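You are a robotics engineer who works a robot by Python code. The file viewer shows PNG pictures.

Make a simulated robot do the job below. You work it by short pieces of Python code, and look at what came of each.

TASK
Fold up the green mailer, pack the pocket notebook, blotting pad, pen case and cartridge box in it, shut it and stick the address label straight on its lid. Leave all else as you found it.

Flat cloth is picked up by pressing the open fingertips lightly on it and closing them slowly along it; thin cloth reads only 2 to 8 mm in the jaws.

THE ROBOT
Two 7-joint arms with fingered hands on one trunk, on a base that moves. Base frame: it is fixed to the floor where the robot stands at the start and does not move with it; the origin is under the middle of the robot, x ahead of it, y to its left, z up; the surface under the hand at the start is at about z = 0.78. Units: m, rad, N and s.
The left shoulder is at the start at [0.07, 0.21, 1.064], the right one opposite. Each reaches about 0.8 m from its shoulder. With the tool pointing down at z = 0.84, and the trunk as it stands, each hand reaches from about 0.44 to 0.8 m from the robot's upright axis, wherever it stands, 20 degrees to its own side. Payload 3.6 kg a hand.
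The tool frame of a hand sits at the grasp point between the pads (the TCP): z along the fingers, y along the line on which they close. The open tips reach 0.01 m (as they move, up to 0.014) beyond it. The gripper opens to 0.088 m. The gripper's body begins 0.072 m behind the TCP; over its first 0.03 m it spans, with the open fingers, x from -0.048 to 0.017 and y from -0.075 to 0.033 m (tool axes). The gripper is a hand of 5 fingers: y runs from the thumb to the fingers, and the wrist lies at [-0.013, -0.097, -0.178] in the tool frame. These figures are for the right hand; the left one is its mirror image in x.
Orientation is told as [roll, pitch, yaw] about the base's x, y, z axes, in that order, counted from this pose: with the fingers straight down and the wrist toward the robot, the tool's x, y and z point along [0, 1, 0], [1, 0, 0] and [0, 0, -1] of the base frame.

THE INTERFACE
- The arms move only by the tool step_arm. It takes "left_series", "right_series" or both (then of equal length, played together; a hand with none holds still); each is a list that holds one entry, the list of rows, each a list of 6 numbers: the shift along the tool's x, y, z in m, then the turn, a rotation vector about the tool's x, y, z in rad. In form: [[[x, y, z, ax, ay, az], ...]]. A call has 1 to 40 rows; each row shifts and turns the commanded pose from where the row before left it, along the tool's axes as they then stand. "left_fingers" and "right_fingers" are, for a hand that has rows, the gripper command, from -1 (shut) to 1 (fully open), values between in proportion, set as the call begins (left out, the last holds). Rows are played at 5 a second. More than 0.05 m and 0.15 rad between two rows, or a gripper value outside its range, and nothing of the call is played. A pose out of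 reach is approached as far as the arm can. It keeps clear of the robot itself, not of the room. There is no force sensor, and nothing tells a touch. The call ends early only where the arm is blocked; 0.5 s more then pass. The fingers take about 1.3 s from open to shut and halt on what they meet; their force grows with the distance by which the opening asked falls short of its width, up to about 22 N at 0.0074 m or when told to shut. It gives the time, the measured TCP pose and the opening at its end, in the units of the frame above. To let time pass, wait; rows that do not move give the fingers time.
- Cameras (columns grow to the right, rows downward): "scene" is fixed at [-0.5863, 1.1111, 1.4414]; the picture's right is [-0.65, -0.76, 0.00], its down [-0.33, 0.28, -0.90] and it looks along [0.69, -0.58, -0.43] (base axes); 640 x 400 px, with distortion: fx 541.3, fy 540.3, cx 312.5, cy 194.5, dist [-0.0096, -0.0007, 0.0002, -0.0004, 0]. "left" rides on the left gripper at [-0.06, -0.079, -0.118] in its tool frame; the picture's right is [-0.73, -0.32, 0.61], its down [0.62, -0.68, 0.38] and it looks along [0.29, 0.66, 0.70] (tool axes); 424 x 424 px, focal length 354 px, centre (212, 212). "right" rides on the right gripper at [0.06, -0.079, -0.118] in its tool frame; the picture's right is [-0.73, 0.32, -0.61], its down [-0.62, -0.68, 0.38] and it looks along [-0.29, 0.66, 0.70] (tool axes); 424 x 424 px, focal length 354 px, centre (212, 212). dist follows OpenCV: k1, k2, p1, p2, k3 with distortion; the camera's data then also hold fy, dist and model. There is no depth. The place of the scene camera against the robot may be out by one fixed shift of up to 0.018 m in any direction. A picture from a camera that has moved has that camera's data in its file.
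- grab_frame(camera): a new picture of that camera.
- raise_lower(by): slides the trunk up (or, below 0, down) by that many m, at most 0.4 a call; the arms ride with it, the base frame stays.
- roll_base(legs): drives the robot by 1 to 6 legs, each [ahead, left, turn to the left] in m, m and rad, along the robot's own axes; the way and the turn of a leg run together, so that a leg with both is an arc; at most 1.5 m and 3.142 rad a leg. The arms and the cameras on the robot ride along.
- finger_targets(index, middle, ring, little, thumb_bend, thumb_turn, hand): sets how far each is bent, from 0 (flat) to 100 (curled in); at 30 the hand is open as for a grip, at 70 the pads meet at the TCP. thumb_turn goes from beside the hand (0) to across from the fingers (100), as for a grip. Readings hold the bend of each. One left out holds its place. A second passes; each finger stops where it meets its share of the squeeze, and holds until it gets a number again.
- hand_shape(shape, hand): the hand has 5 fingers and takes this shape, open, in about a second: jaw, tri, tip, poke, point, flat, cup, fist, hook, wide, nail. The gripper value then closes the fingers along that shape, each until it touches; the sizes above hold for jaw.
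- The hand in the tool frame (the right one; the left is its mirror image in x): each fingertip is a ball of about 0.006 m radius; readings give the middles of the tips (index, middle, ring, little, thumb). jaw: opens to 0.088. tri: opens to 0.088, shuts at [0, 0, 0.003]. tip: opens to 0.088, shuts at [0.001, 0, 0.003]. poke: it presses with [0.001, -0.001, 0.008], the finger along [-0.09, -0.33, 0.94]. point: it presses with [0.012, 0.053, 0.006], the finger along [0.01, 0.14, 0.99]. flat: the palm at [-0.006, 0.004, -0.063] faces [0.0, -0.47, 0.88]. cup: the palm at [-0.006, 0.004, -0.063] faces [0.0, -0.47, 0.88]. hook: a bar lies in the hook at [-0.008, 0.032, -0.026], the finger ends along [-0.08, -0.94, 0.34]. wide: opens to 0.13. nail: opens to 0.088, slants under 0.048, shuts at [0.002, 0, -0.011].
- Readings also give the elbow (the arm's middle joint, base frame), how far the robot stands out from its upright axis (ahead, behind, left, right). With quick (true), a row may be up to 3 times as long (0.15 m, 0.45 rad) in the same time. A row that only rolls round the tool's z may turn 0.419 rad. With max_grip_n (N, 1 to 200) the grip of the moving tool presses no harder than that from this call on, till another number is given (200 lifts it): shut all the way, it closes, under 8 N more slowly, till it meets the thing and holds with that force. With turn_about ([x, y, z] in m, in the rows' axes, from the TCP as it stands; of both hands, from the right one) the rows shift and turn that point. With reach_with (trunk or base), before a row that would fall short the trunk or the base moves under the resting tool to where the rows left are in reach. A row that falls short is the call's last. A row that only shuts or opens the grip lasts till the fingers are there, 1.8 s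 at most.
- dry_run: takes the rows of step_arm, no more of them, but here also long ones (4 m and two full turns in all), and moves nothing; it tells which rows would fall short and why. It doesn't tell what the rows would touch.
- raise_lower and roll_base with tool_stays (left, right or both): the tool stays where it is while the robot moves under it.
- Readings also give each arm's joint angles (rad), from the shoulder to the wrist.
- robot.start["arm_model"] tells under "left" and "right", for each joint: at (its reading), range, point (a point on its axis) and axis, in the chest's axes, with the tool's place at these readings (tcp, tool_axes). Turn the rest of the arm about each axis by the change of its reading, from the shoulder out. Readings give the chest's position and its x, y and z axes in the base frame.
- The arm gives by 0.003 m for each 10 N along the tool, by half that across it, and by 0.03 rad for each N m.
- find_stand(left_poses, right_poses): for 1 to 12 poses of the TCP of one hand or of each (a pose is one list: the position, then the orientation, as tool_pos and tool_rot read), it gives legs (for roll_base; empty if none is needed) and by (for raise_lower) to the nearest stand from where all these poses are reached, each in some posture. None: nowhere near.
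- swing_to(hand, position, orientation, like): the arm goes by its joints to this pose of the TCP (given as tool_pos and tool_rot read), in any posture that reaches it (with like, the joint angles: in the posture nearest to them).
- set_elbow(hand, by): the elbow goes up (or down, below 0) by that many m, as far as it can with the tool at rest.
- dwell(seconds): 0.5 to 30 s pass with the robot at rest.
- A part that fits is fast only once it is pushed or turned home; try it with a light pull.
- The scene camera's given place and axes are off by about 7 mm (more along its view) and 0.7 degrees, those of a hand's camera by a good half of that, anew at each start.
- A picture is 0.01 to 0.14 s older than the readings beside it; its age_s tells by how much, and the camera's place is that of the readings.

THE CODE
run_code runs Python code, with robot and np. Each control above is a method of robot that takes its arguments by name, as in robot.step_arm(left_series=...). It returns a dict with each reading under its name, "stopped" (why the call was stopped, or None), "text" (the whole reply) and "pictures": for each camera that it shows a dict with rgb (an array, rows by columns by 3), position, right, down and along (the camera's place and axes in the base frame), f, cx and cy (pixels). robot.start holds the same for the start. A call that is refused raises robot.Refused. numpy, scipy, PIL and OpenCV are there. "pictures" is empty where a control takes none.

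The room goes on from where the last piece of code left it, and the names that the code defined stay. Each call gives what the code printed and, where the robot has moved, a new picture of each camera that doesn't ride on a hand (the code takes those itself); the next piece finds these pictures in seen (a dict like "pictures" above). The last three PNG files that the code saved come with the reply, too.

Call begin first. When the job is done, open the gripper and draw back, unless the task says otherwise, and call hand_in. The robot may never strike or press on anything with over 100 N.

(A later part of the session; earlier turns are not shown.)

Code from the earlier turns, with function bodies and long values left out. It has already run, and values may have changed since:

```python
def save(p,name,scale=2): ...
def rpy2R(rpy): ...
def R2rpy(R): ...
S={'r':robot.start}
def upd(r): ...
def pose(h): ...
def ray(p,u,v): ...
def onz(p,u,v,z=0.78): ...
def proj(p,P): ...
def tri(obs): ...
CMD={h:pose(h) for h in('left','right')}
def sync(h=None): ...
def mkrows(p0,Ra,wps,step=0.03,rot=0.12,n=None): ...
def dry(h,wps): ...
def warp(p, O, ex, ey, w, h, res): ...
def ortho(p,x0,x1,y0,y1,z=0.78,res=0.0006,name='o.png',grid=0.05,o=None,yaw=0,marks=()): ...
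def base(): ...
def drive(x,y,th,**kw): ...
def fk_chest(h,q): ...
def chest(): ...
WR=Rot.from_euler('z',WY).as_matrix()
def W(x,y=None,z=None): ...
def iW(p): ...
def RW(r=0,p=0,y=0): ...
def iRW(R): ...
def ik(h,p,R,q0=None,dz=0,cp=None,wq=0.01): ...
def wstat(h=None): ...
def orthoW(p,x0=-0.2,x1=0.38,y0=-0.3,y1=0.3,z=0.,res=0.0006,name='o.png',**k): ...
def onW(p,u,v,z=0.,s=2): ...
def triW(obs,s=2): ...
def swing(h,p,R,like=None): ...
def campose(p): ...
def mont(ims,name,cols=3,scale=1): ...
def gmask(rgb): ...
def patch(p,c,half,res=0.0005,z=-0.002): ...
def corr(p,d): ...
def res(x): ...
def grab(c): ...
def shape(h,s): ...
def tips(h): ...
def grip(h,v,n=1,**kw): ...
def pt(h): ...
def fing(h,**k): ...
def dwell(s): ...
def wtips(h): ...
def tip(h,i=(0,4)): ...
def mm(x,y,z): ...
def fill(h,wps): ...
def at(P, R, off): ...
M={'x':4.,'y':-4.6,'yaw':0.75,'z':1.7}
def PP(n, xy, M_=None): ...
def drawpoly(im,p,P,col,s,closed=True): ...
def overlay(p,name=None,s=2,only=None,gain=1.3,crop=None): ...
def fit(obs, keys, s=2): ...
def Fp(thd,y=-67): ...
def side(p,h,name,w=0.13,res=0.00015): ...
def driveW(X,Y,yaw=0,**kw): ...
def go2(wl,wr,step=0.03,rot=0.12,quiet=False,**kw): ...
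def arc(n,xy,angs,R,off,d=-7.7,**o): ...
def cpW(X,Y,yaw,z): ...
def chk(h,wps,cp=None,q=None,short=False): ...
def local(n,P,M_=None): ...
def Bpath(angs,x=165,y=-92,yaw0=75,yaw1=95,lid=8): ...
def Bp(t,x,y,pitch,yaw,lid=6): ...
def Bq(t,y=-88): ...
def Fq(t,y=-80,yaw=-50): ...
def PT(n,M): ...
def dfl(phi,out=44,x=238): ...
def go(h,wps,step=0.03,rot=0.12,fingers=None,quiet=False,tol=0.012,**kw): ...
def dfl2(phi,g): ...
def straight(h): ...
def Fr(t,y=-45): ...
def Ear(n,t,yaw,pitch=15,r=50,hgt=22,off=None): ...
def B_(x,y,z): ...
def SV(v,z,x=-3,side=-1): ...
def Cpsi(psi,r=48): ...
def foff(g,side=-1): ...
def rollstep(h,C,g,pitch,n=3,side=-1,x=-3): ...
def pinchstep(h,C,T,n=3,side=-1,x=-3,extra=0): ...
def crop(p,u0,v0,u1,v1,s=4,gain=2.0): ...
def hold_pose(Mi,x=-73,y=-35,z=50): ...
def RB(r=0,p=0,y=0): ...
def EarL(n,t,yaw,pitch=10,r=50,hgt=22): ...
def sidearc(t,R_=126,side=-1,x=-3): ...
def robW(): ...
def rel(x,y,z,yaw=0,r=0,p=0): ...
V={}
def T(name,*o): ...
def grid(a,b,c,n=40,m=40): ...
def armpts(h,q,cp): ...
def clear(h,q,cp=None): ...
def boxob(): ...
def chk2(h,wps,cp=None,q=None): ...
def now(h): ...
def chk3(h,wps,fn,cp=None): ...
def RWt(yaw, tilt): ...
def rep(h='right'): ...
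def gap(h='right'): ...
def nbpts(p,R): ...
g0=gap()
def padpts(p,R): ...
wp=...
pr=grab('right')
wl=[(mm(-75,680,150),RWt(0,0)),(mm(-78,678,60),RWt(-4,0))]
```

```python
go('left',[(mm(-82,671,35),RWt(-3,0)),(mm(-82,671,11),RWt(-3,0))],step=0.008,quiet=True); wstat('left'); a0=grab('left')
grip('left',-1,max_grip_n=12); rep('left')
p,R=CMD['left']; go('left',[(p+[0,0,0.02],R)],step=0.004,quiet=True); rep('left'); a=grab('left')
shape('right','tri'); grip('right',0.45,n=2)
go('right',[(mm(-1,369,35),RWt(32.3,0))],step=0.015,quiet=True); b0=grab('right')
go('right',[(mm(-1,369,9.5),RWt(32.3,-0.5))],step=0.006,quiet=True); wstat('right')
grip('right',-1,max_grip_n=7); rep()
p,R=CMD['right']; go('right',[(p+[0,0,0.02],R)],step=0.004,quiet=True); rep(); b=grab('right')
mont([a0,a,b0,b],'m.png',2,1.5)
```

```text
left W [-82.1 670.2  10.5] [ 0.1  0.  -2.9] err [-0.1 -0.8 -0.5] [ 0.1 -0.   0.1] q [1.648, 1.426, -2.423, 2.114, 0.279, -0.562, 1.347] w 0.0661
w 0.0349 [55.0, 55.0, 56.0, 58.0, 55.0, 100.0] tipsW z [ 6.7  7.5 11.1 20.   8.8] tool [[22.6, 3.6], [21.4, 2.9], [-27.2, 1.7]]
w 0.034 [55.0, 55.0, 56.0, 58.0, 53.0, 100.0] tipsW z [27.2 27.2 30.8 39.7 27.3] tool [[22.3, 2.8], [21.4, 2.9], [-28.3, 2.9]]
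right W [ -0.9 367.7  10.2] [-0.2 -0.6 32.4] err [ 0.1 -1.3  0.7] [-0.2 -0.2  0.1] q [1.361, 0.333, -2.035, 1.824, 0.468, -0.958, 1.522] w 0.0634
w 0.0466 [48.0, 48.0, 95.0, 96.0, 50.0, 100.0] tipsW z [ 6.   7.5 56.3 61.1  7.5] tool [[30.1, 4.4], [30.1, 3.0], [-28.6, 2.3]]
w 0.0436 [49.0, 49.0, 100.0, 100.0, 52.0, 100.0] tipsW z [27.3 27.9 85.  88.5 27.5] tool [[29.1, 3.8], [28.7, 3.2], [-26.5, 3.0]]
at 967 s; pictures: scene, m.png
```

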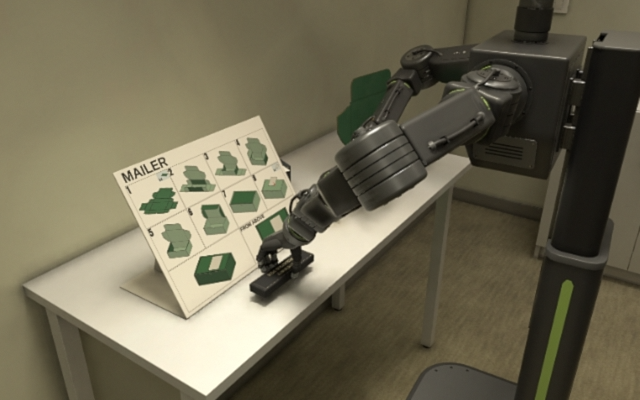

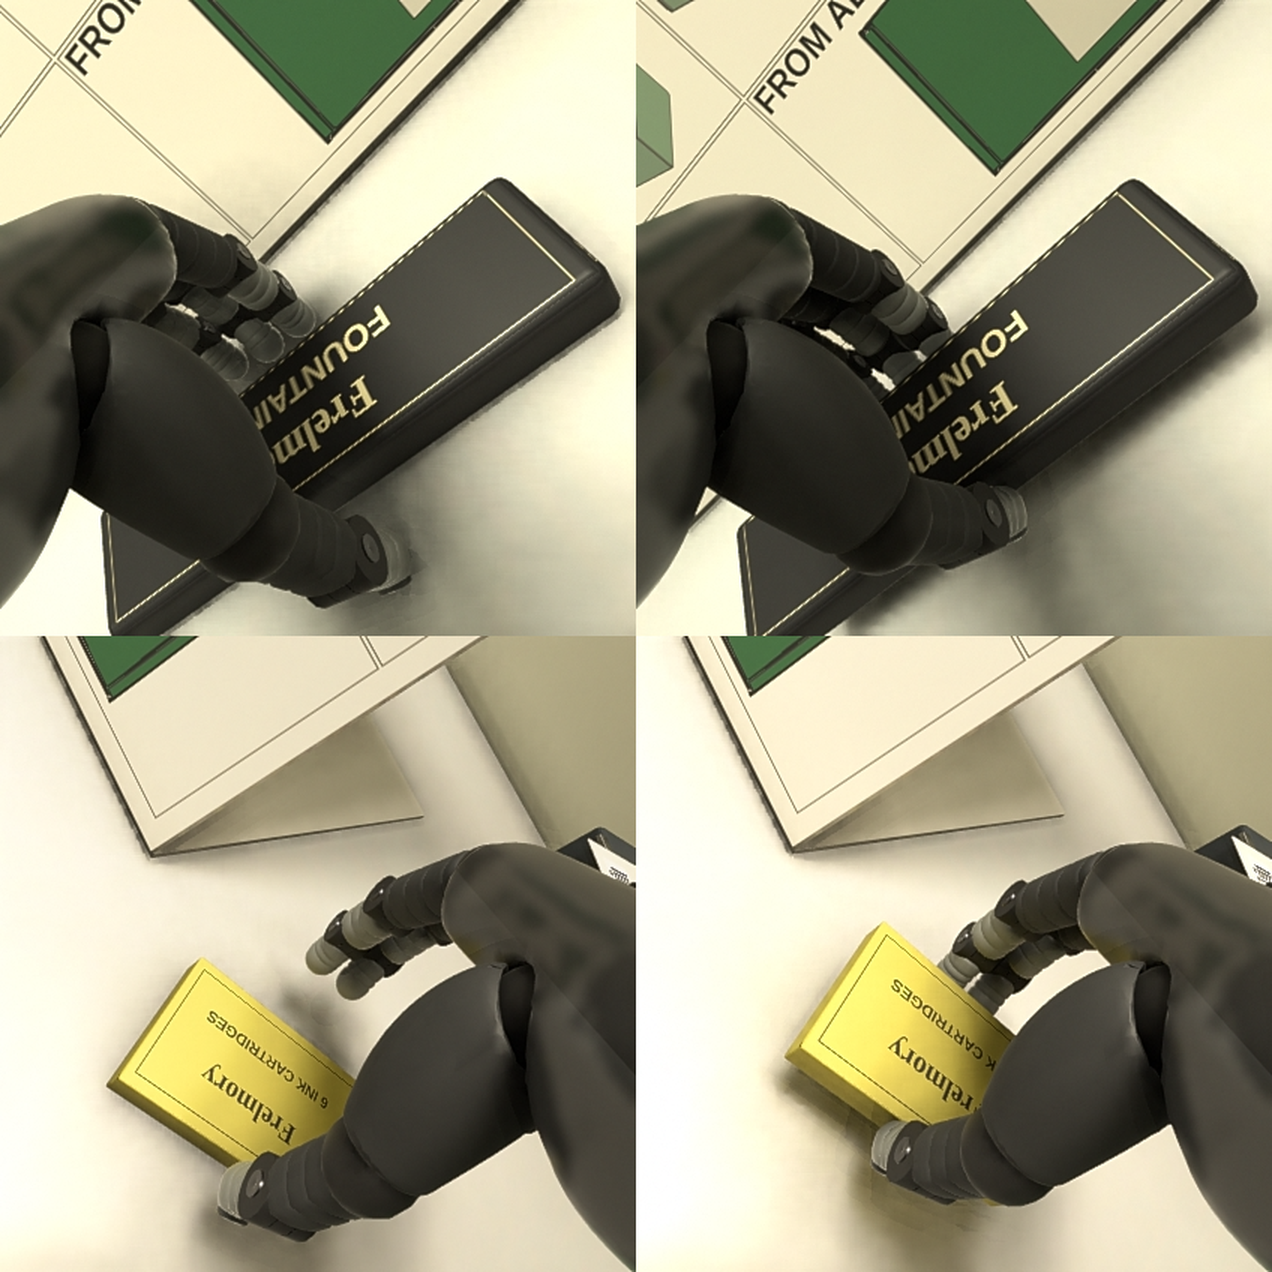

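```python
go('right',[(mm(-10,350,80),RWt(25,0)),(mm(-10,200,125),RWt(5,0)),(mm(-10,80,130),RWt(5,0))],step=0.015,rot=0.06,quiet=True); rep()
go('left',[(mm(-80,660,60),RWt(-3,0)),(mm(-60,560,125),RWt(0,0))],step=0.015,rot=0.06,quiet=True); rep('left')
driveW(-480,30,-4); sync(); wstat(); rep(); rep('left')
def penpts(p,R): 
    c=np.array([(x,y,z) for x in np.linspace(-78,86,15) for y in (-23,0,17) for z in (-6,10)])
    return iW(p)*1000+c@(WR.T@R).T
chk3('left',[(mm(-20,180,125),RB()),(mm(*B_(5,-4,120)),RB()),(mm(*B_(21,-4,70)),RB()),(mm(*B_(21,-4,26)),RB())],penpts)
pl=grab('left'); pr=grab('right'); mont([overlay(pl),overlay(pr)],'m.png',2)
```

```text
w 0.0436 [49.0, 49.0, 100.0, 100.0, 52.0, 100.0] tipsW z [127.3 127.9 186.  190.7 127.9] tool [[29.1, 3.8], [28.7, 3.2], [-26.5, 3.0]]
w 0.034 [55.0, 55.0, 56.0, 58.0, 54.0, 100.0] tipsW z [121.9 122.1 125.5 134.7 122. ] tool [[22.2, 3.2], [22.1, 3.0], [-26.1, 3.1]]
base [-0.0498 -0.1671  0.196 ] None
robot W [-481.   35.] -3.4950425502980216
left W [-52.  235.3 125.1] [ 0.1  0.1 -8.4] err [0. 0. 0.] [0. 0. 0.] q [1.7, 1.257, -2.091, 2.424, 0.627, -1.072, 1.382] w 0.0337
right W [ -70.1 -248.3  130.9] [ 0.2 -0.1 -3.1] err [0. 0. 0.] [0. 0. 0.] q [1.74, 1.335, -2.098, 2.381, 0.672, -1.042, 1.328] w 0.0434
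w 0.0434 [49.0, 49.0, 100.0, 100.0, 50.0, 100.0] tipsW z [127.  127.6 185.5 190.6 128.3] tool [[29.0, 4.0], [28.3, 3.3], [-27.3, 2.6]]
w 0.0337 [55.0, 55.0, 55.0, 59.0, 54.0, 100.0] tipsW z [120.3 121.8 124.3 136.  122. ] tool [[21.6, 4.8], [23.5, 3.3], [-26.1, 3.1]]
[-20. 180. 125.] [ 0.  0. -7.] 0.000 m0.21 {} load {'box': 40}
[ 33. -23. 120.] [ 0.  0. -7.] 0.000 m0.28 {'box': (30, 'kn')} load {'box': 46}
[ 49. -25.  70.] [ 0.  0. -7.] 0.000 m0.29 {'box': (13, 'kn')} load {'box': 30}
[ 49. -25.  26.] [ 0.  0. -7.] 0.000 m0.28 {'box': (13, 'kn')} load {'box': 30}
at 979 s; pictures: scene, m.png
```

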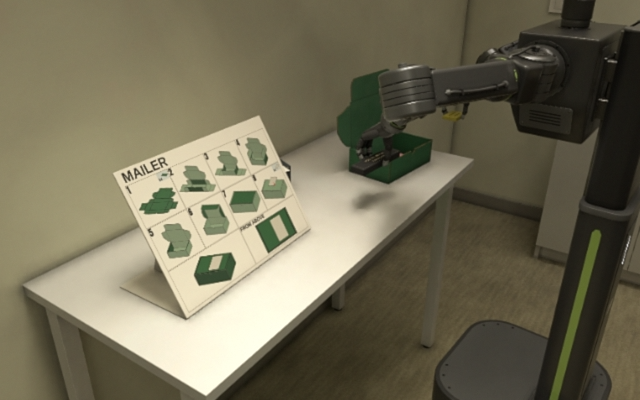

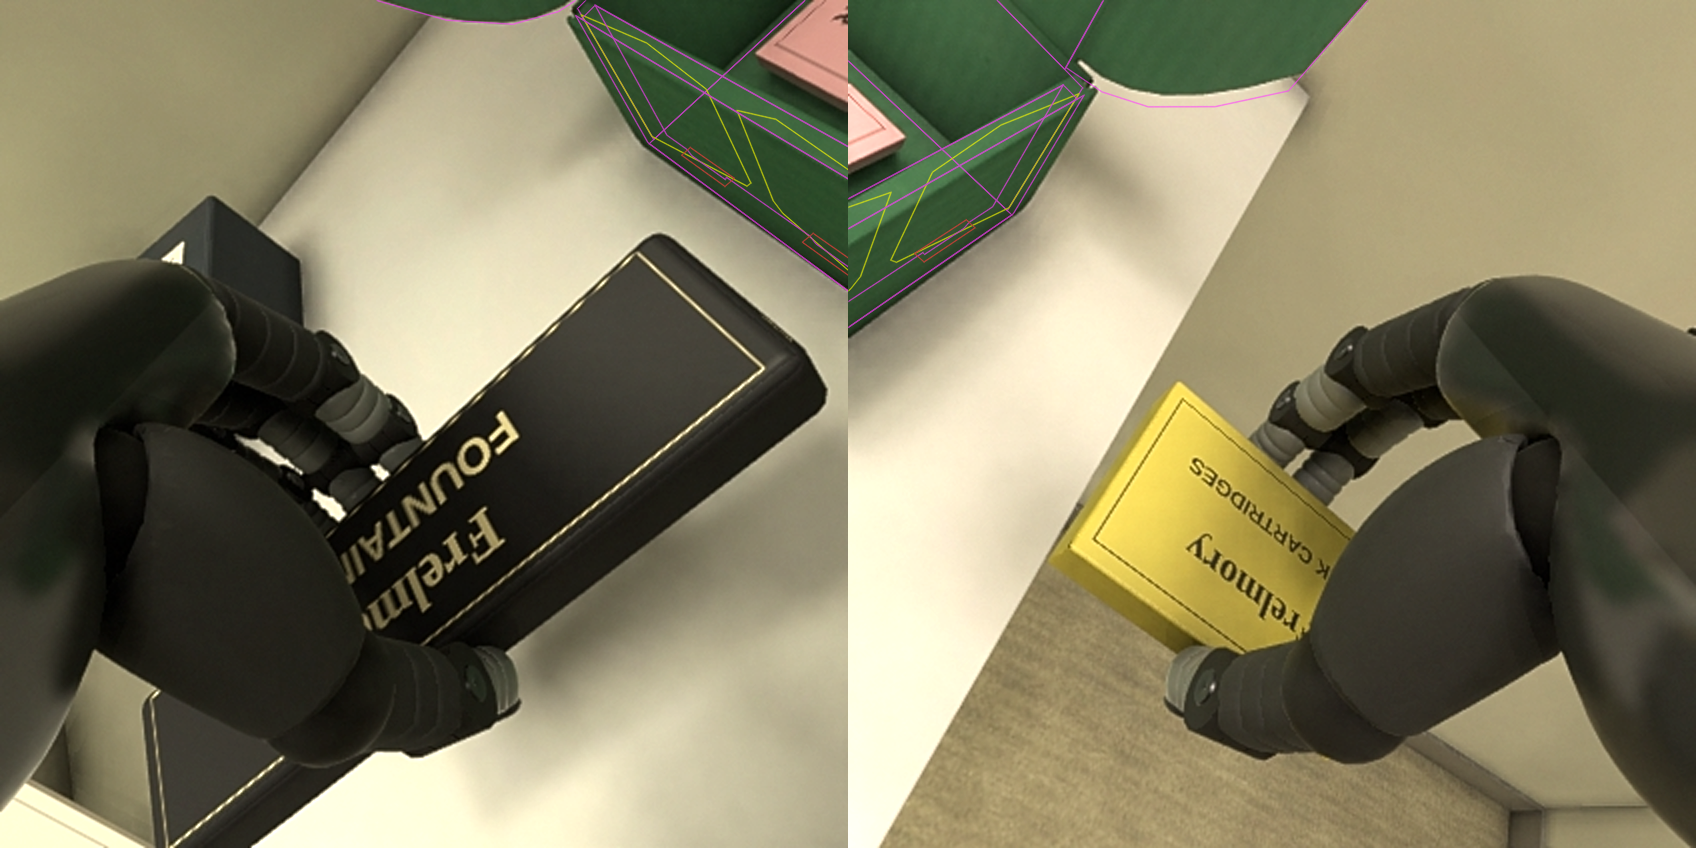

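```python
M['x']+=1.5
go('left',[(mm(-10,170,125),RB()),(mm(*B_(5,-4,120)),RB()),(mm(*B_(19,-4,70)),RB()),(mm(*B_(19,-4,36)),RB())],step=0.015,rot=0.05,quiet=True); rep('left'); a=grab('left')
go('left',[(mm(*B_(19,-4,26.5)),RB())],step=0.003,quiet=True); wstat('left')
grip('left',0.1,n=5); rep('left'); b=grab('left')
go('left',[(mm(*B_(17,-4,50)),RB()),(mm(*B_(5,-4,110)),RB()),(mm(*B_(-25,0,135)),RB())],step=0.015,quiet=True); pl=grab('left')
mont([overlay(a,s=1.5),overlay(b,s=1.5),overlay(pl,s=1.5)],'m.png',3)
```

```text
w 0.0334 [55.0, 55.0, 55.0, 61.0, 55.0, 100.0] tipsW z [31.5 32.5 35.6 46.7 32.7] tool [[22.2, 4.3], [23.5, 3.3], [-26.1, 3.1]]
left W [ 51.9 -25.7  29.8] [ 0.7 -0.5 -6.9] err [ 3.  -0.5  3.3] [ 0.6 -0.6  0.1] q [1.391, 0.195, -1.979, 1.55, 0.653, -1.119, 1.7] w 0.0334
w 0.0445 [50.0, 46.0, 48.0, 48.0, 50.0, 100.0] tipsW z [23.8 25.1 27.6 37.2 24.9] tool [[28.3, 3.8], [31.6, 2.5], [-27.1, 2.7]]
at 992 s; pictures: scene, m.png
```

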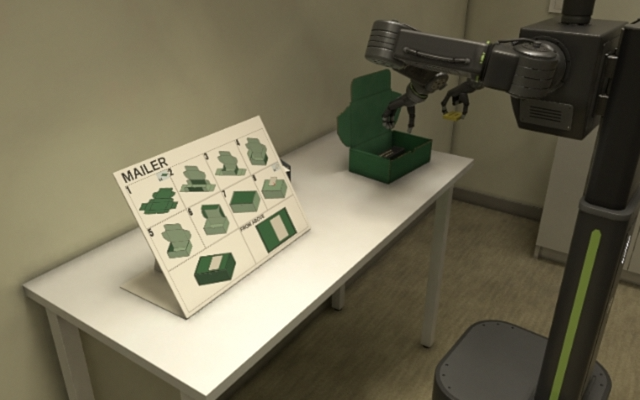

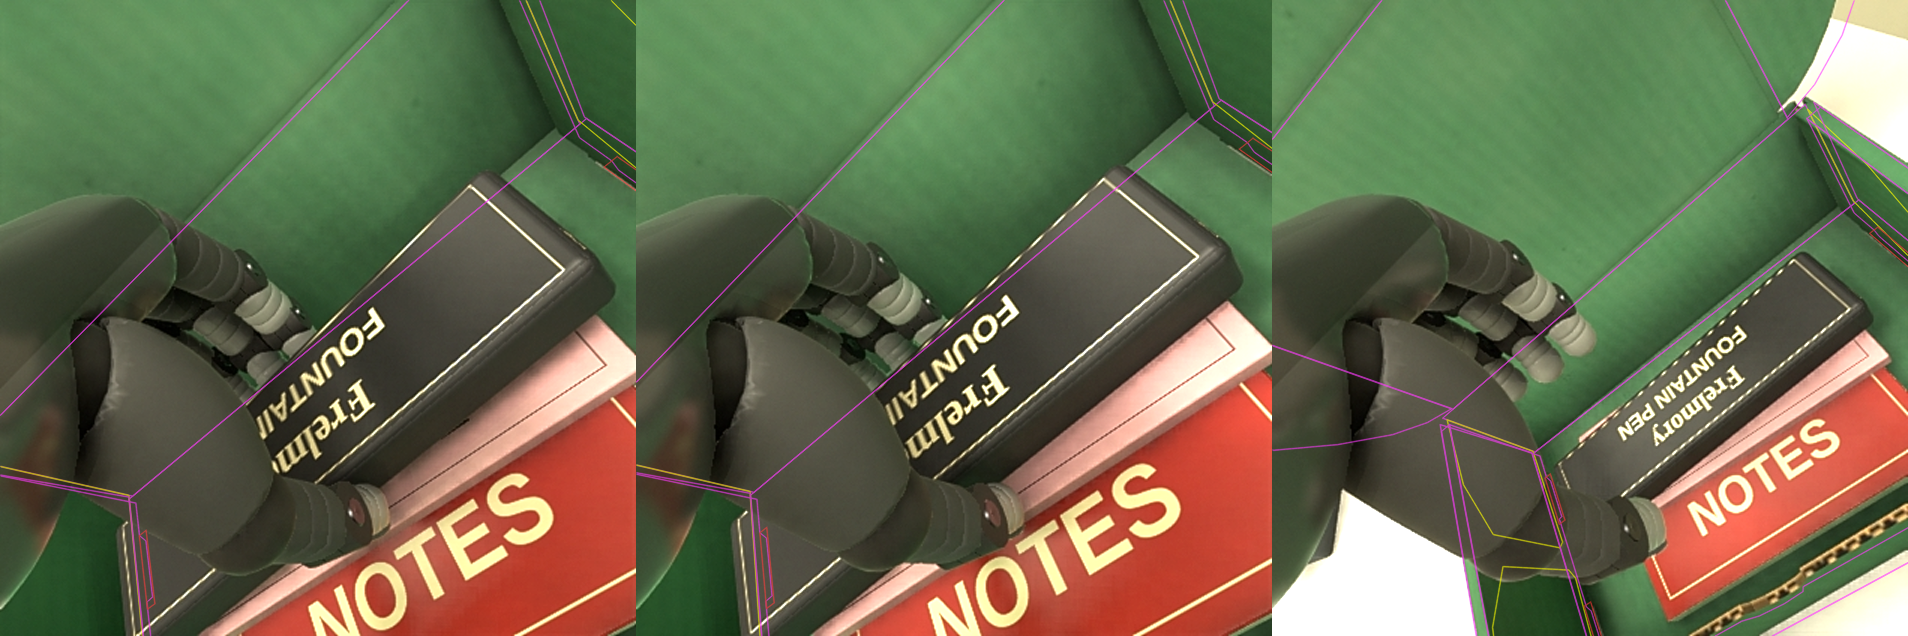

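```python
def toB(P): R,t=PT('base',M); return R.T@(np.array(P)-t)+[0,0,1.7]
obs=[(pl,'F',(-144,-11),1806-1272,566),(pl,'F',[(-144,-11),(-144,-115)],1905-1272,508),(pl,'dR',(146,-107),1780-1272,110),(pl,'base',(72,-110),1844-1272,207),(pl,'B',[(72,-100),(72,100)],1700-1272,312)]
fit(obs,['x','y','F'],s=1.5)
print([np.round(toB(onW(pl,u-1272,v,0.031,s=1.5)*1000)) for u,v in [(1794,260),(1850,303),(1561,464)]])
go('left',[(mm(-20,120,140),RB()),(mm(-30,230,140),RB(0,0,-10))],quiet=True)
go('right',[(mm(-20,-150,130),RB()),(mm(*B_(5,0,120)),RB()),(mm(*B_(18,0,70)),RB(0,0,4))],step=0.015,rot=0.05,quiet=True); rep(); pr=grab('right'); overlay(pr,'r0.png')
```

```text
{'x': 35.0, 'y': -21.8, 'F': 88.3} res [-3.1  1.5 -0.3  3.3 -1.2 -0.9 -3.3  1. ]
[array([ 42., -71.,  31.]), array([  8., -76.,  31.]), array([30., 83., 31.])]
w 0.0431 [49.0, 49.0, 100.0, 100.0, 51.0, 100.0] tipsW z [ 68.2  66.5 125.3 130.4  68.4] tool [[28.6, 2.6], [29.4, 4.3], [-27.0, 2.2]]
at 999 s; pictures: scene, r0.png
```

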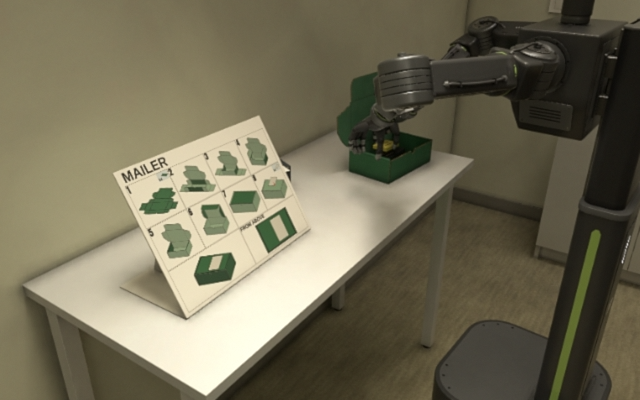

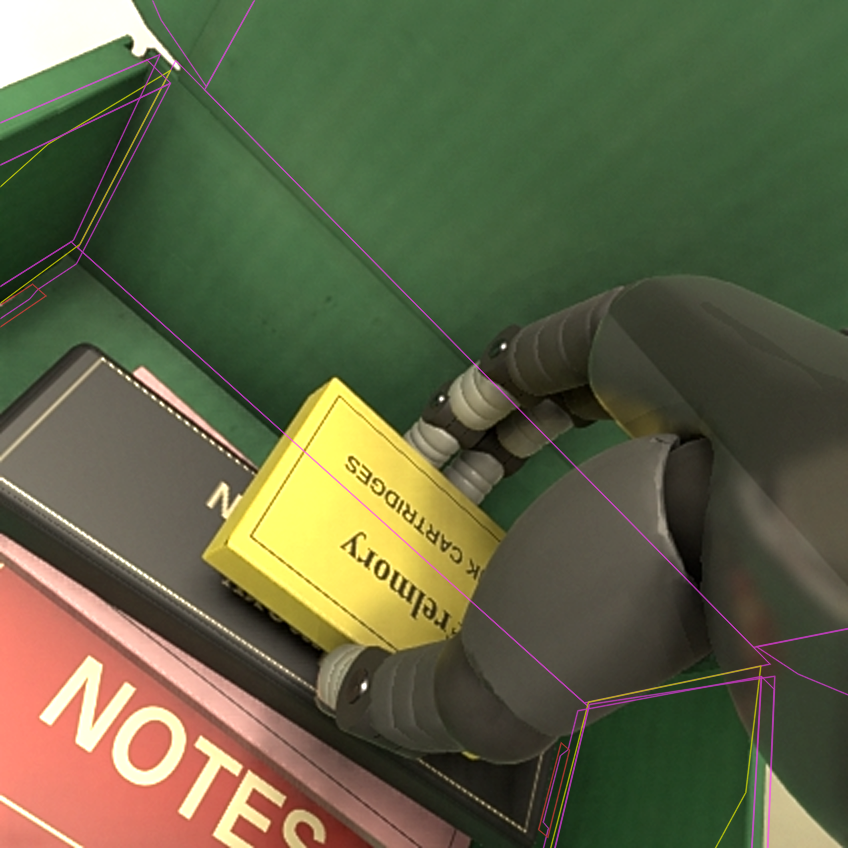

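```python
go('right',[(mm(*B_(15,0,50)),RB(0,0,4)),(mm(*B_(15,0,41.5)),RB(0,0,4))],step=0.004,quiet=True); wstat('right')
grip('right',0.3,n=5); rep()
go('right',[(mm(*B_(13,0,60)),RB(0,0,4)),(mm(*B_(0,0,115)),RB()),(mm(*B_(-70,-60,150)),RB(0,0,10))],step=0.015,quiet=True)
shape('right','flat'); shape('left','flat')
go('left',[(mm(*B_(-80,150,150)),RB(0,0,-25))],quiet=True)
pr=grab('right'); pl=grab('left'); overlay(pr,'r0.png'); overlay(pl,'l0.png'); wstat()
```

```text
right W [ 49.2 -21.6  44.9] [ 0.3 -0.3 -2.8] err [-0.6  2.   3.4] [ 0.3 -0.3  0.2] q [1.489, 0.342, -2.051, 1.709, 0.667, -1.091, 1.772] w 0.0437
w 0.0565 [44.0, 44.0, 95.0, 96.0, 44.0, 99.0] tipsW z [40.2 39.6 89.9 95.5 40.4] tool [[33.7, 3.0], [33.9, 3.5], [-35.4, 2.5]]
left W [-25.9 137.1 147.6] [ -0.2  -0.1 -31.7] err [ 0.1  0.2 -2.4] [-0.2 -0.   0.3] q [1.801, 0.946, -2.096, 2.281, 0.826, -0.859, 1.157] w 0.0806
right W [-41.2 -72.  150.8] [-0.1 -0.1  2.9] err [0.7 0.7 0.8] [-0.1 -0.1 -0. ] q [1.756, 0.661, -2.026, 2.283, 0.768, -1.246, 1.73] w 0.0806
at 1011 s; pictures: scene, r0.png, l0.png
```

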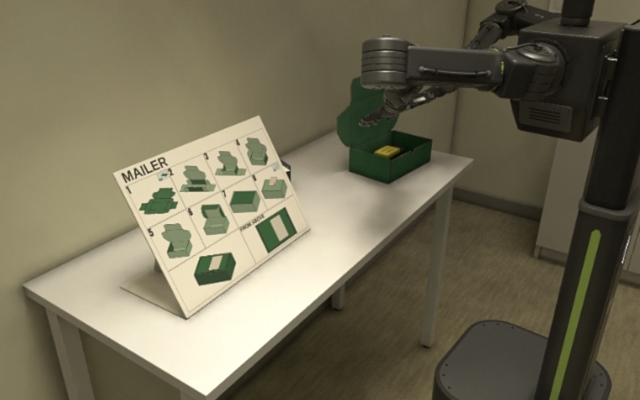

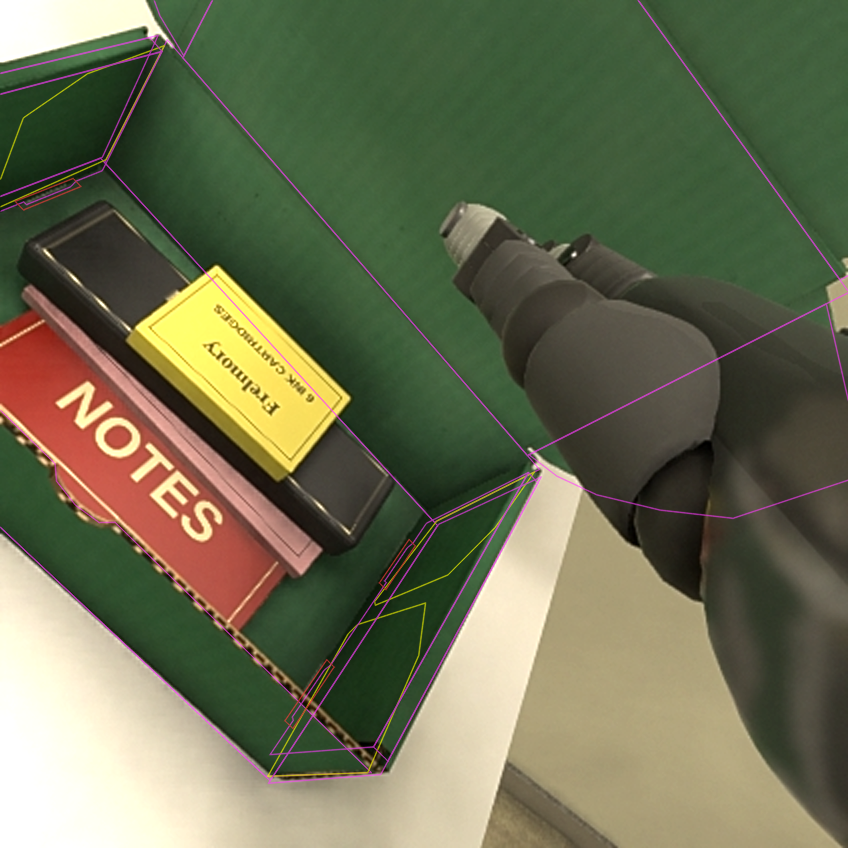

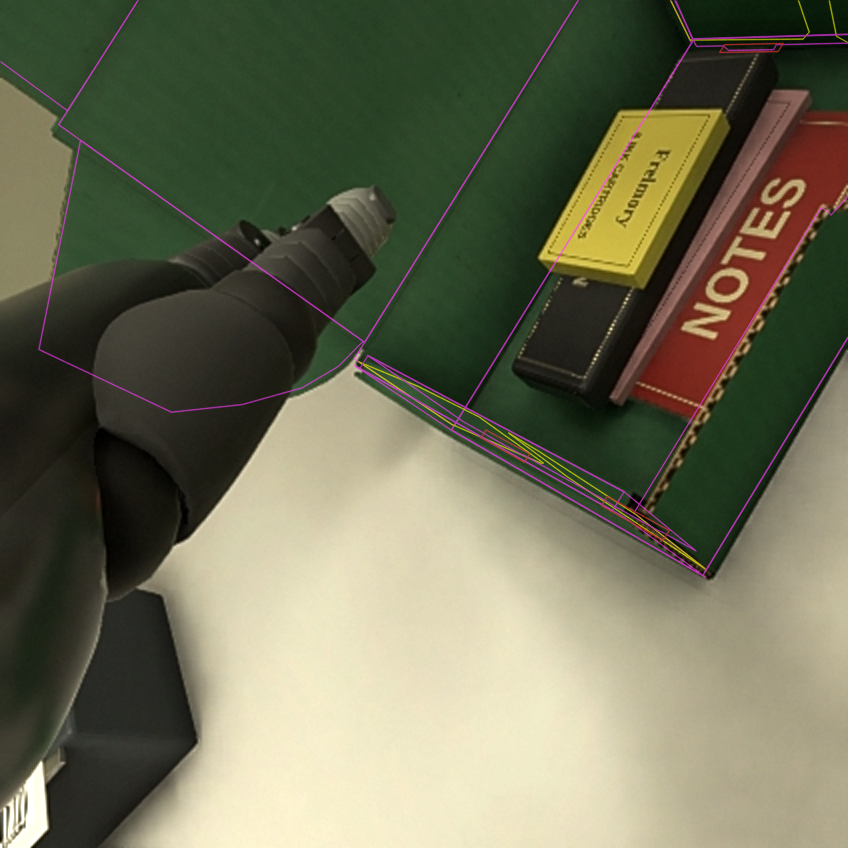

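```python
obs=[(pr,'F',(-144,11),54,464),(pr,'F',(-144,-11),112,523),(pr,'F',[(-144,-11),(-144,-115)],372,762),(pr,'dL',(146,107),176,48),(pr,'dR',(146,-107),527,448),(pr,'base',(-73.7,-118,-1.7),268,776),(pr,'lid',(284,-107),829,286),
(pl,'F',(-144,11),826,208),(pl,'F',[(-144,11),(-144,115)],655,503),(pl,'base',(-73.7,118,-1.7),712,577),(pl,'lid',(284,107),52,131),(pl,'dL',(277,107),74,147),(pl,'base',(72,110),462,412)]
fit(obs,['x','y','yaw','F','B','lid']); boxob()
IDX={'right':np.array([10,81,-20.]),'left':np.array([-10,81,-20.])}
def flap_pose(h,phi,yaw,out=45,x=186,gapn=0):
    n='dR' if h=='right' else 'dL'; sg=-1 if h=='right' else 1
    P=PP(n,(x,sg*(107+out),-1.7-6-gapn),{**M,n:phi})
    return at(P,RB(0,0,-sg*yaw),IDX[h])
cp=cpW(-448,-10,-5,380)
for h in('right','left'):
    chk2(h,[flap_pose(h,ph,yw) for ph,yw in [(-10,105),(30,105),(60,95),(90,80),(128,60)]],cp=cp)
chk2('left',[(mm(*B_(-30,10,19)),RB(0,0,-60))],cp=cp); chk2('right',[(mm(*B_(-30,-10,19)),RB(0,0,60))],cp=cp)
```

```text
{'x': 36.2, 'y': -20.5, 'yaw': -6.0, 'F': 86.9, 'B': 87.5, 'lid': 2.3} res [-1.1  0.9  0.6  0.3 -1.4 -0.1  1.1 -0.2 -1.   1.1  0.3  7.3 -1.8 -0.8
 -0.4 -1.8 -0.5  1.6  1.5  0.8  1.5  0.5 -2.1  4.8]
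[ 134. -258.   96.] [ 0.  0. 99.] [ 1.51  0.44 -1.96  0.68 -0.61  1.35  1.36] 0.000 0.000 m0.06 {'box': (31, 'kn')}
[ 103. -254.   96.] [ 0.  0. 99.] [ 1.54  0.6  -1.94  1.   -0.69  1.23  1.47] 0.000 0.000 m0.18 {'box': (15, 'kn')}
[  71. -241.   96.] [ 0.  0. 89.] [ 1.49  0.78 -1.8   1.34 -0.91  1.05  1.8 ] 0.000 0.000 m0.37 {'box': (3, 'kn')}
[  42. -218.   96.] [ 0.  0. 74.] [ 1.4   0.91 -1.67  1.65 -1.22  0.86  2.3 ] 0.000 0.000 m0.56 {'box': (0, 'kn')}
[  23. -181.   96.] [ 0.  0. 54.] [ 2.03  0.65 -2.57  1.91 -1.27  0.17  3.  ] 0.000 0.005 m0.00 {'box': (16, 'kn')}
[180. 191.  96.] [   0.    0. -111.] [ 1.61  0.37 -2.57  0.53 -0.04  1.41  1.06] 0.005 0.035 m0.00 {'box': (25, 'kn')}
[149. 194.  96.] [   0.    0. -111.] [ 1.55  0.59 -2.02  0.79 -0.59  1.38  1.26] 0.000 0.000 m0.03 {'box': (15, 'kn')}
[116. 188.  96.] [   0.    0. -101.] [ 1.53  0.82 -1.87  1.2  -0.78  1.16  1.58] 0.000 0.000 m0.25 {'box': (3, 'kn')}
[ 83. 172.  96.] [  0.   0. -86.] [ 1.41  1.   -1.68  1.54 -1.06  0.95  2.03] 0.000 0.000 m0.46 {'box': (0, 'kn')}
[ 56. 139.  96.] [  0.   0. -66.] [ 1.21  1.08 -1.46  1.85 -1.55  0.81  2.75] 0.000 0.000 m0.25 {'box': (17, 'kn')}
[ 7. -7. 19.] [  0.   0. -66.] [ 0.99  0.71 -1.45  1.87  0.99 -0.81  0.14] 0.000 0.000 m0.61 {'box': (23, 'body')}
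[  5. -27.  19.] [ 0.  0. 54.] [ 1.06  0.52 -1.54  1.8   0.86 -0.84  0.37] 0.000 0.000 m0.57 {'box': (23, 'body')}
at 1011 s; pictures: none, as the robot has not moved
```

```python
shape('left','tri'); grip('left',-1,max_grip_n=200)
go('right',[(mm(-30,-200,150),RB(0,0,40))],quiet=True)
IDX['right']=straight('right'); print(IDX)
driveW(-450,-10,-5,tool_stays='both'); sync(); upd(robot.raise_lower(by=-0.02,tool_stays='both')); sync()
P0=flap_pose('right',-25,82)
wr=[(mm(40,-290,130),RB(0,0,70)),(P0[0]+WR@np.array([0,-0.03,0]),P0[1]),P0]
chk2('right',wr)
go('right',wr,quiet=True); wstat('right')
go('left',[(mm(*B_(-30,10,130)),RB(0,0,-60)),(mm(*B_(-32,10,35)),RB(0,0,-60))],step=0.02,quiet=True); wstat('left'); print(np.round([toB(t*1000) for t in wtips('left')]))
pr=grab('right'); pl=grab('left'); mont([overlay(pl),overlay(pr)],'m.png',2)
```

```text
fingers [13.0, 100.0, 100.0, 100.0, 98.0, 87.0] 0.0304 [[9.4, 67.4, -8.1], [-7.8, -4.5, -48.5], [-21.3, -8.5, -52.0], [-31.1, -8.7, -56.4], [15.0, 26.2, -22.9]]
{'right': array([ 9.4, 67.4, -8.1]), 'left': array([-10.,  81., -20.])}
base [-0.0093 -0.2008  0.164 ] None
robot W [-450.   -8.] -5.328507494716656
[  40. -290.  130.] [ 0.  0. 64.] [ 1.31  1.09 -1.44  1.69  1.87 -0.97 -0.77] 0.000 0.000 m0.44 {'box': (66, 'kn')}
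[ 115. -272.  107.] [ 0.  0. 76.] [ 1.37  0.76 -1.53  1.18  2.07 -1.11 -1.18] 0.000 0.000 m0.30 {'box': (38, 'kn')}
[ 115. -242.  107.] [ 0.  0. 76.] [ 1.36  0.73 -1.52  1.23  2.02 -1.08 -1.09] 0.000 0.000 m0.34 {'box': (14, 'kn')}
right W [ 114.1 -240.   107.1] [-0.1 -0.1 75.9] err [-0.8  2.5 -0.3] [ 0.  -0.1 -0.1] q [1.592, 0.721, -1.904, 1.26, 2.309, -0.93, -1.19] w 0.034
left W [ 4.6 -7.8 34.6] [ -0.3   0.2 -66.2] err [-0.8 -0.5 -0.4] [ 0.1  0.4 -0.2] q [1.548, 0.623, -2.122, 1.916, 0.935, -0.461, 0.604] w 0.0001
[[-40.   5.  32.]
 [-27.  15.  34.]
 [-17.  24.  89.]
 [ -8.  29.  94.]
 [-34.   7.  35.]]
at 1030 s; pictures: scene, m.png
```

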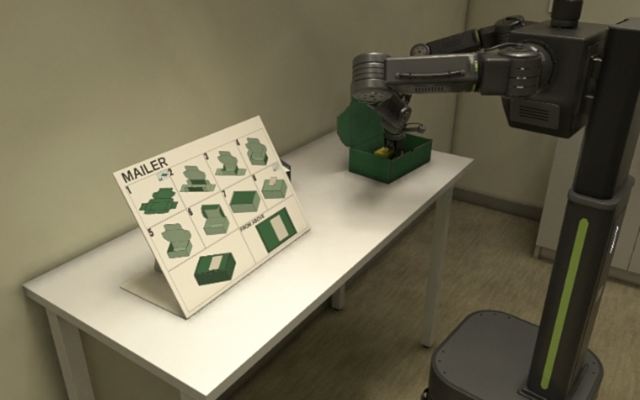

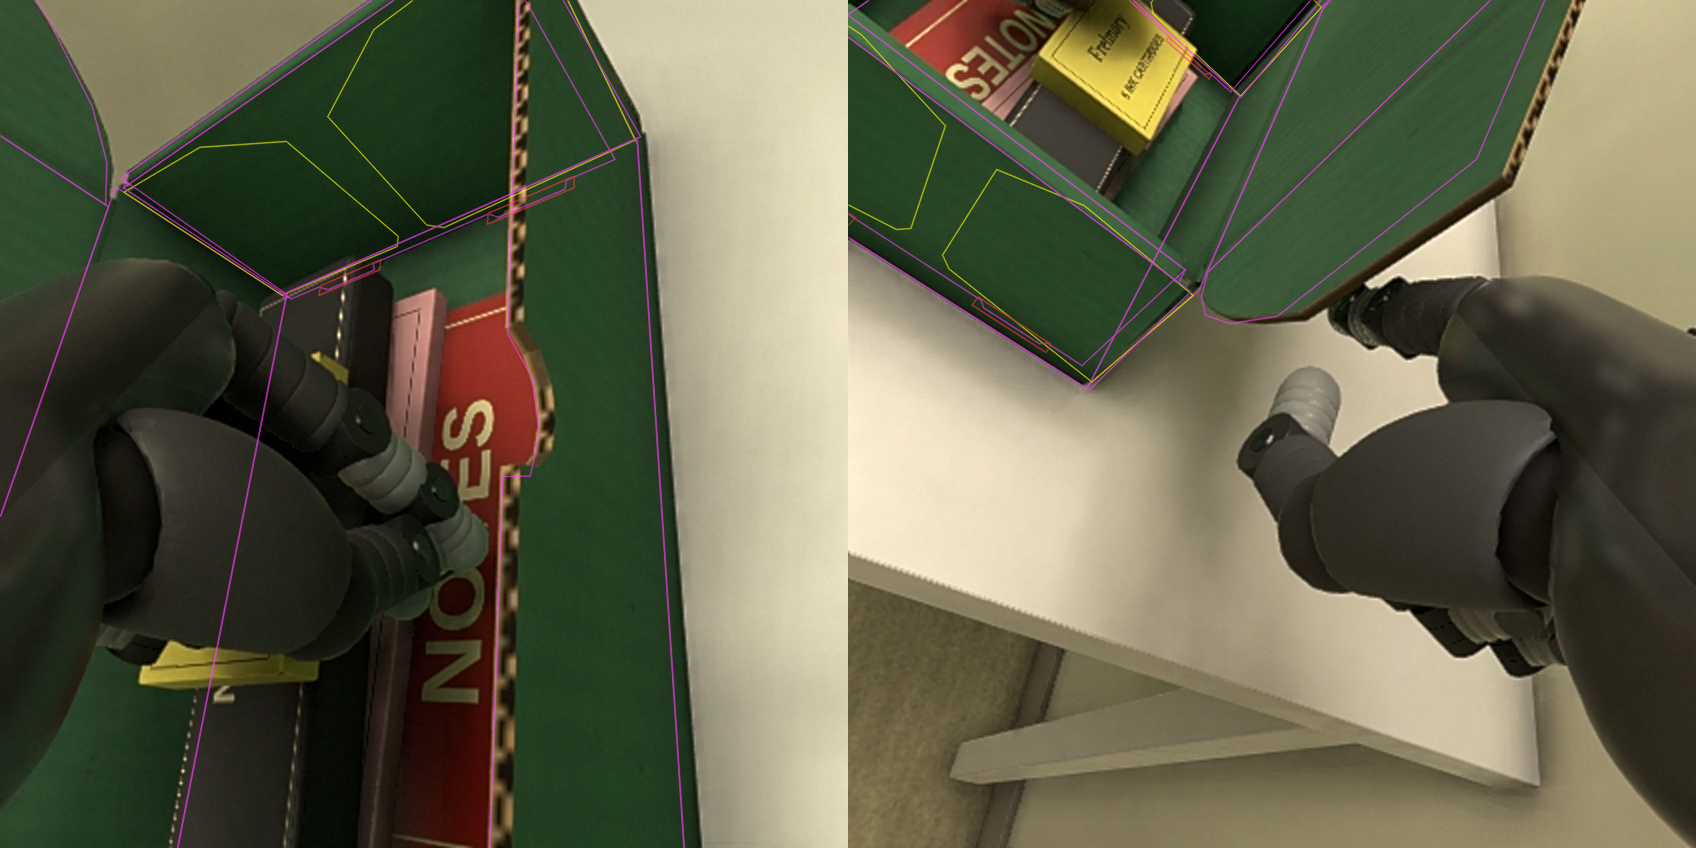

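```python
go('left',[(mm(*B_(-33,10,35)),RB(0,0,-88)),(mm(*B_(-33,10,22)),RB(0,0,-88))],step=0.006,quiet=True); wstat('left')
for z in (18,15):
    go('left',[(mm(*B_(-33,10,z)),RB(0,0,-88))],step=0.003,quiet=True); wstat('left'); print(np.round([toB(t*1000) for t in wtips('left')[[0,1,4]]]))
fing('right',index=0); IDX['right']=tips('right')[0]*1000; print(IDX,S['r']['right_bend'],np.round(toB(wtips('right')[0]*1000)))
pr=grab('right'); pl=grab('left'); mont([overlay(pl),overlay(pr)],'m.png',2)
```

```text
left W [ 3.  -8.7 26.8] [  0.1  -0.2 -94. ] err [-1.4 -1.6  4.8] [-0.2 -0.1 -0.1] q [1.492, 0.597, -2.044, 1.726, 1.871, -0.503, -0.709] w 0.0001
left W [ 5.7 -9.4 24.9] [  0.5  -0.3 -94. ] err [ 1.3 -2.2  6.9] [-0.4 -0.5 -0. ] q [1.489, 0.599, -2.042, 1.724, 1.866, -0.496, -0.714] w 0.0001
[[-40.   8.  22.]
 [-23.  10.  24.]
 [-33.   6.  25.]]
left W [  5.3 -10.6  24.3] [  0.9  -0.5 -94. ] err [ 0.9 -3.4  9.3] [-0.5 -0.9 -0.1] q [1.485, 0.599, -2.04, 1.723, 1.861, -0.49, -0.716] w 0.0001
[[-40.   6.  22.]
 [-24.   9.  24.]
 [-34.   5.  24.]]
{'right': array([  8.6,  73.3, -12.5]), 'left': array([-10.,  81., -20.])} [8.0, 100.0, 100.0, 100.0, 98.0, 87.0] [ 104. -139.  119.]
at 1034 s; pictures: scene, m.png
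```

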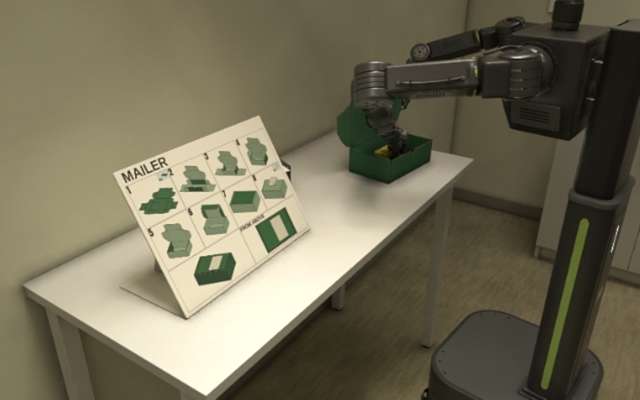

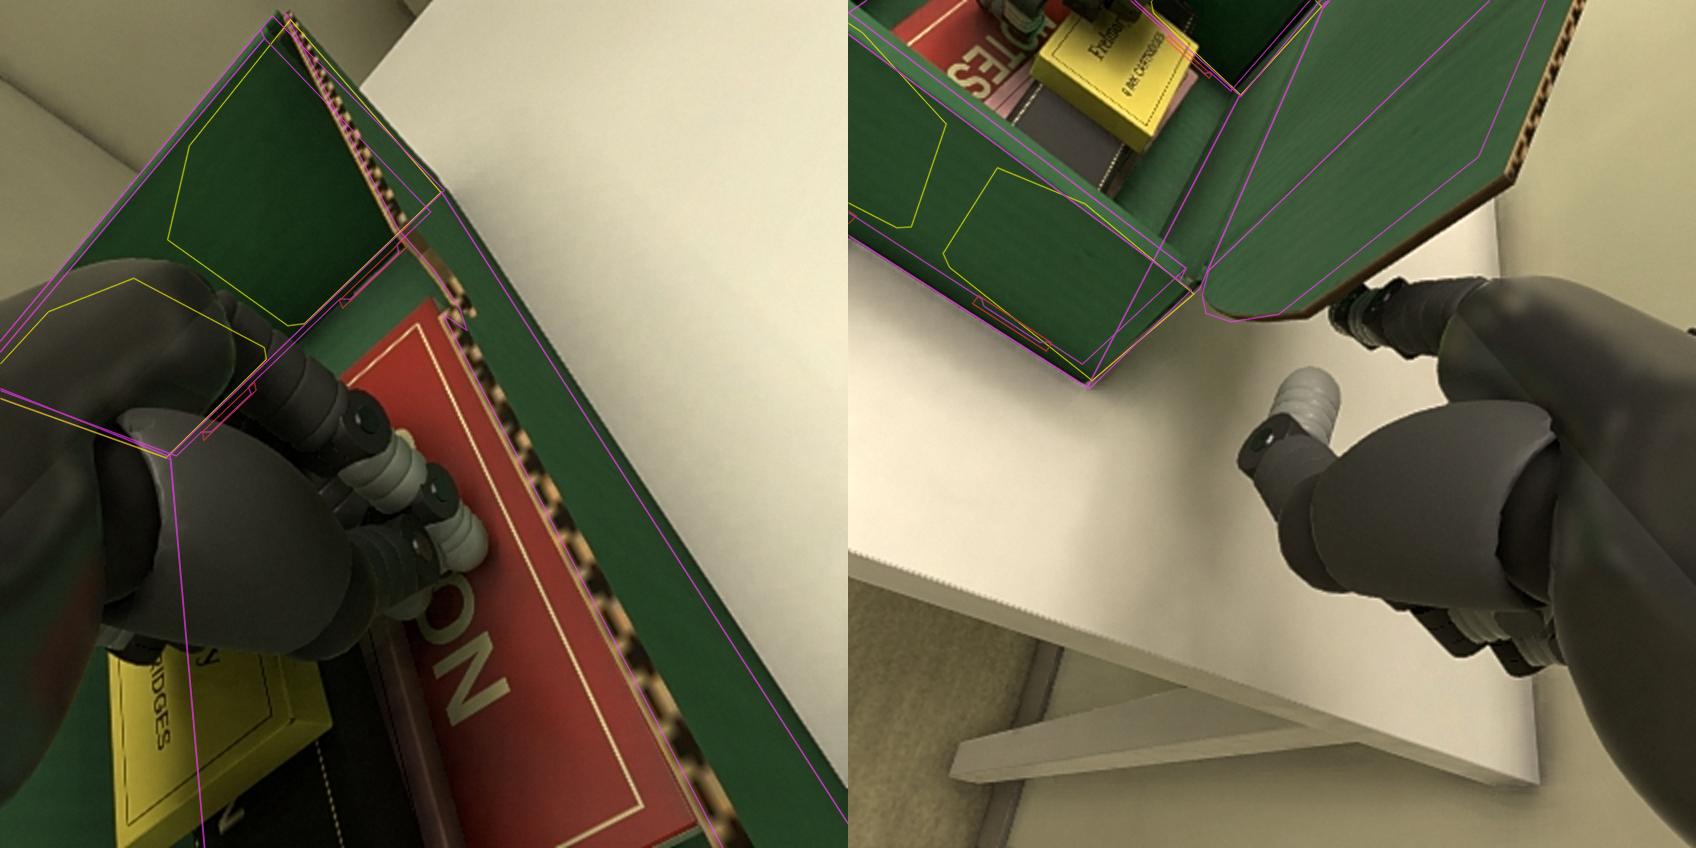

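```python
go('left',[(mm(*B_(-33,10,20)),RB(0,0,-88))],step=0.003,quiet=True); wstat('left')
upd(robot.step_arm(right_series=[[[0.]*6]],max_grip_n=200))
p,R=CMD['right']; go('right',[(p+R@np.array([0,-0.012,-0.008]),R)],quiet=True)
fing('right',index=0); fing('right',index=0); IDX['right']=tips('right')[0]*1000; print(IDX,S['r']['right_bend'])
def ftip(h):
    t=toB(wtips(h)[0]*1000); sg=-1 if h=='right' else 1
    hx=toB(PP('lid',(186,sg*107)))
    d=t-hx; r=np.hypot(d[0],d[1]); ang=np.degrees(np.arctan2(-d[0],sg*d[1]))+np.degrees(np.arcsin(7.7/r))
    print('tip',np.round(t),'r %.0f phi~%.0f'%(r,ang),'defl',np.round(tips(h)[0]*1000-IDX[h],1))
ims=[]
go('right',[flap_pose('right',-25,82)],step=0.01,quiet=True)
for ph,yw in [(10,85),(35,88),(60,88)]:
    go('right',[flap_pose('right',ph-12,yw),flap_pose('right',ph,yw)],step=0.006,quiet=True); ftip('right'); M['dR']=ph
    pr=grab('right'); ims.append(overlay(pr,s=1.5))
mont(ims,'m.png',3); overlay(grab('left'),'l0.png');
```

```text
left W [  5.3 -10.2  24.5] [  0.5  -0.3 -94. ] err [ 0.9 -3.   4.5] [-0.3 -0.5 -0. ] q [1.489, 0.599, -2.037, 1.723, 1.864, -0.503, -0.712] w 0.0001
{'right': array([ 10.1,  80.9, -20.6]), 'left': array([-10.,  81., -20.])} [0.0, 100.0, 100.0, 100.0, 98.0, 87.0]
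tip [  77. -154.  113.] r 47 phi~8 defl [-0.2 -0.6  0.9]
tip [  53. -149.  113.] r 47 phi~38 defl [4.1 0.1 0. ]
tip [  40. -139.  113.] r 48 phi~57 defl [ 1.7 -1.6  3. ]
at 1045 s; pictures: scene, m.png, l0.png
```

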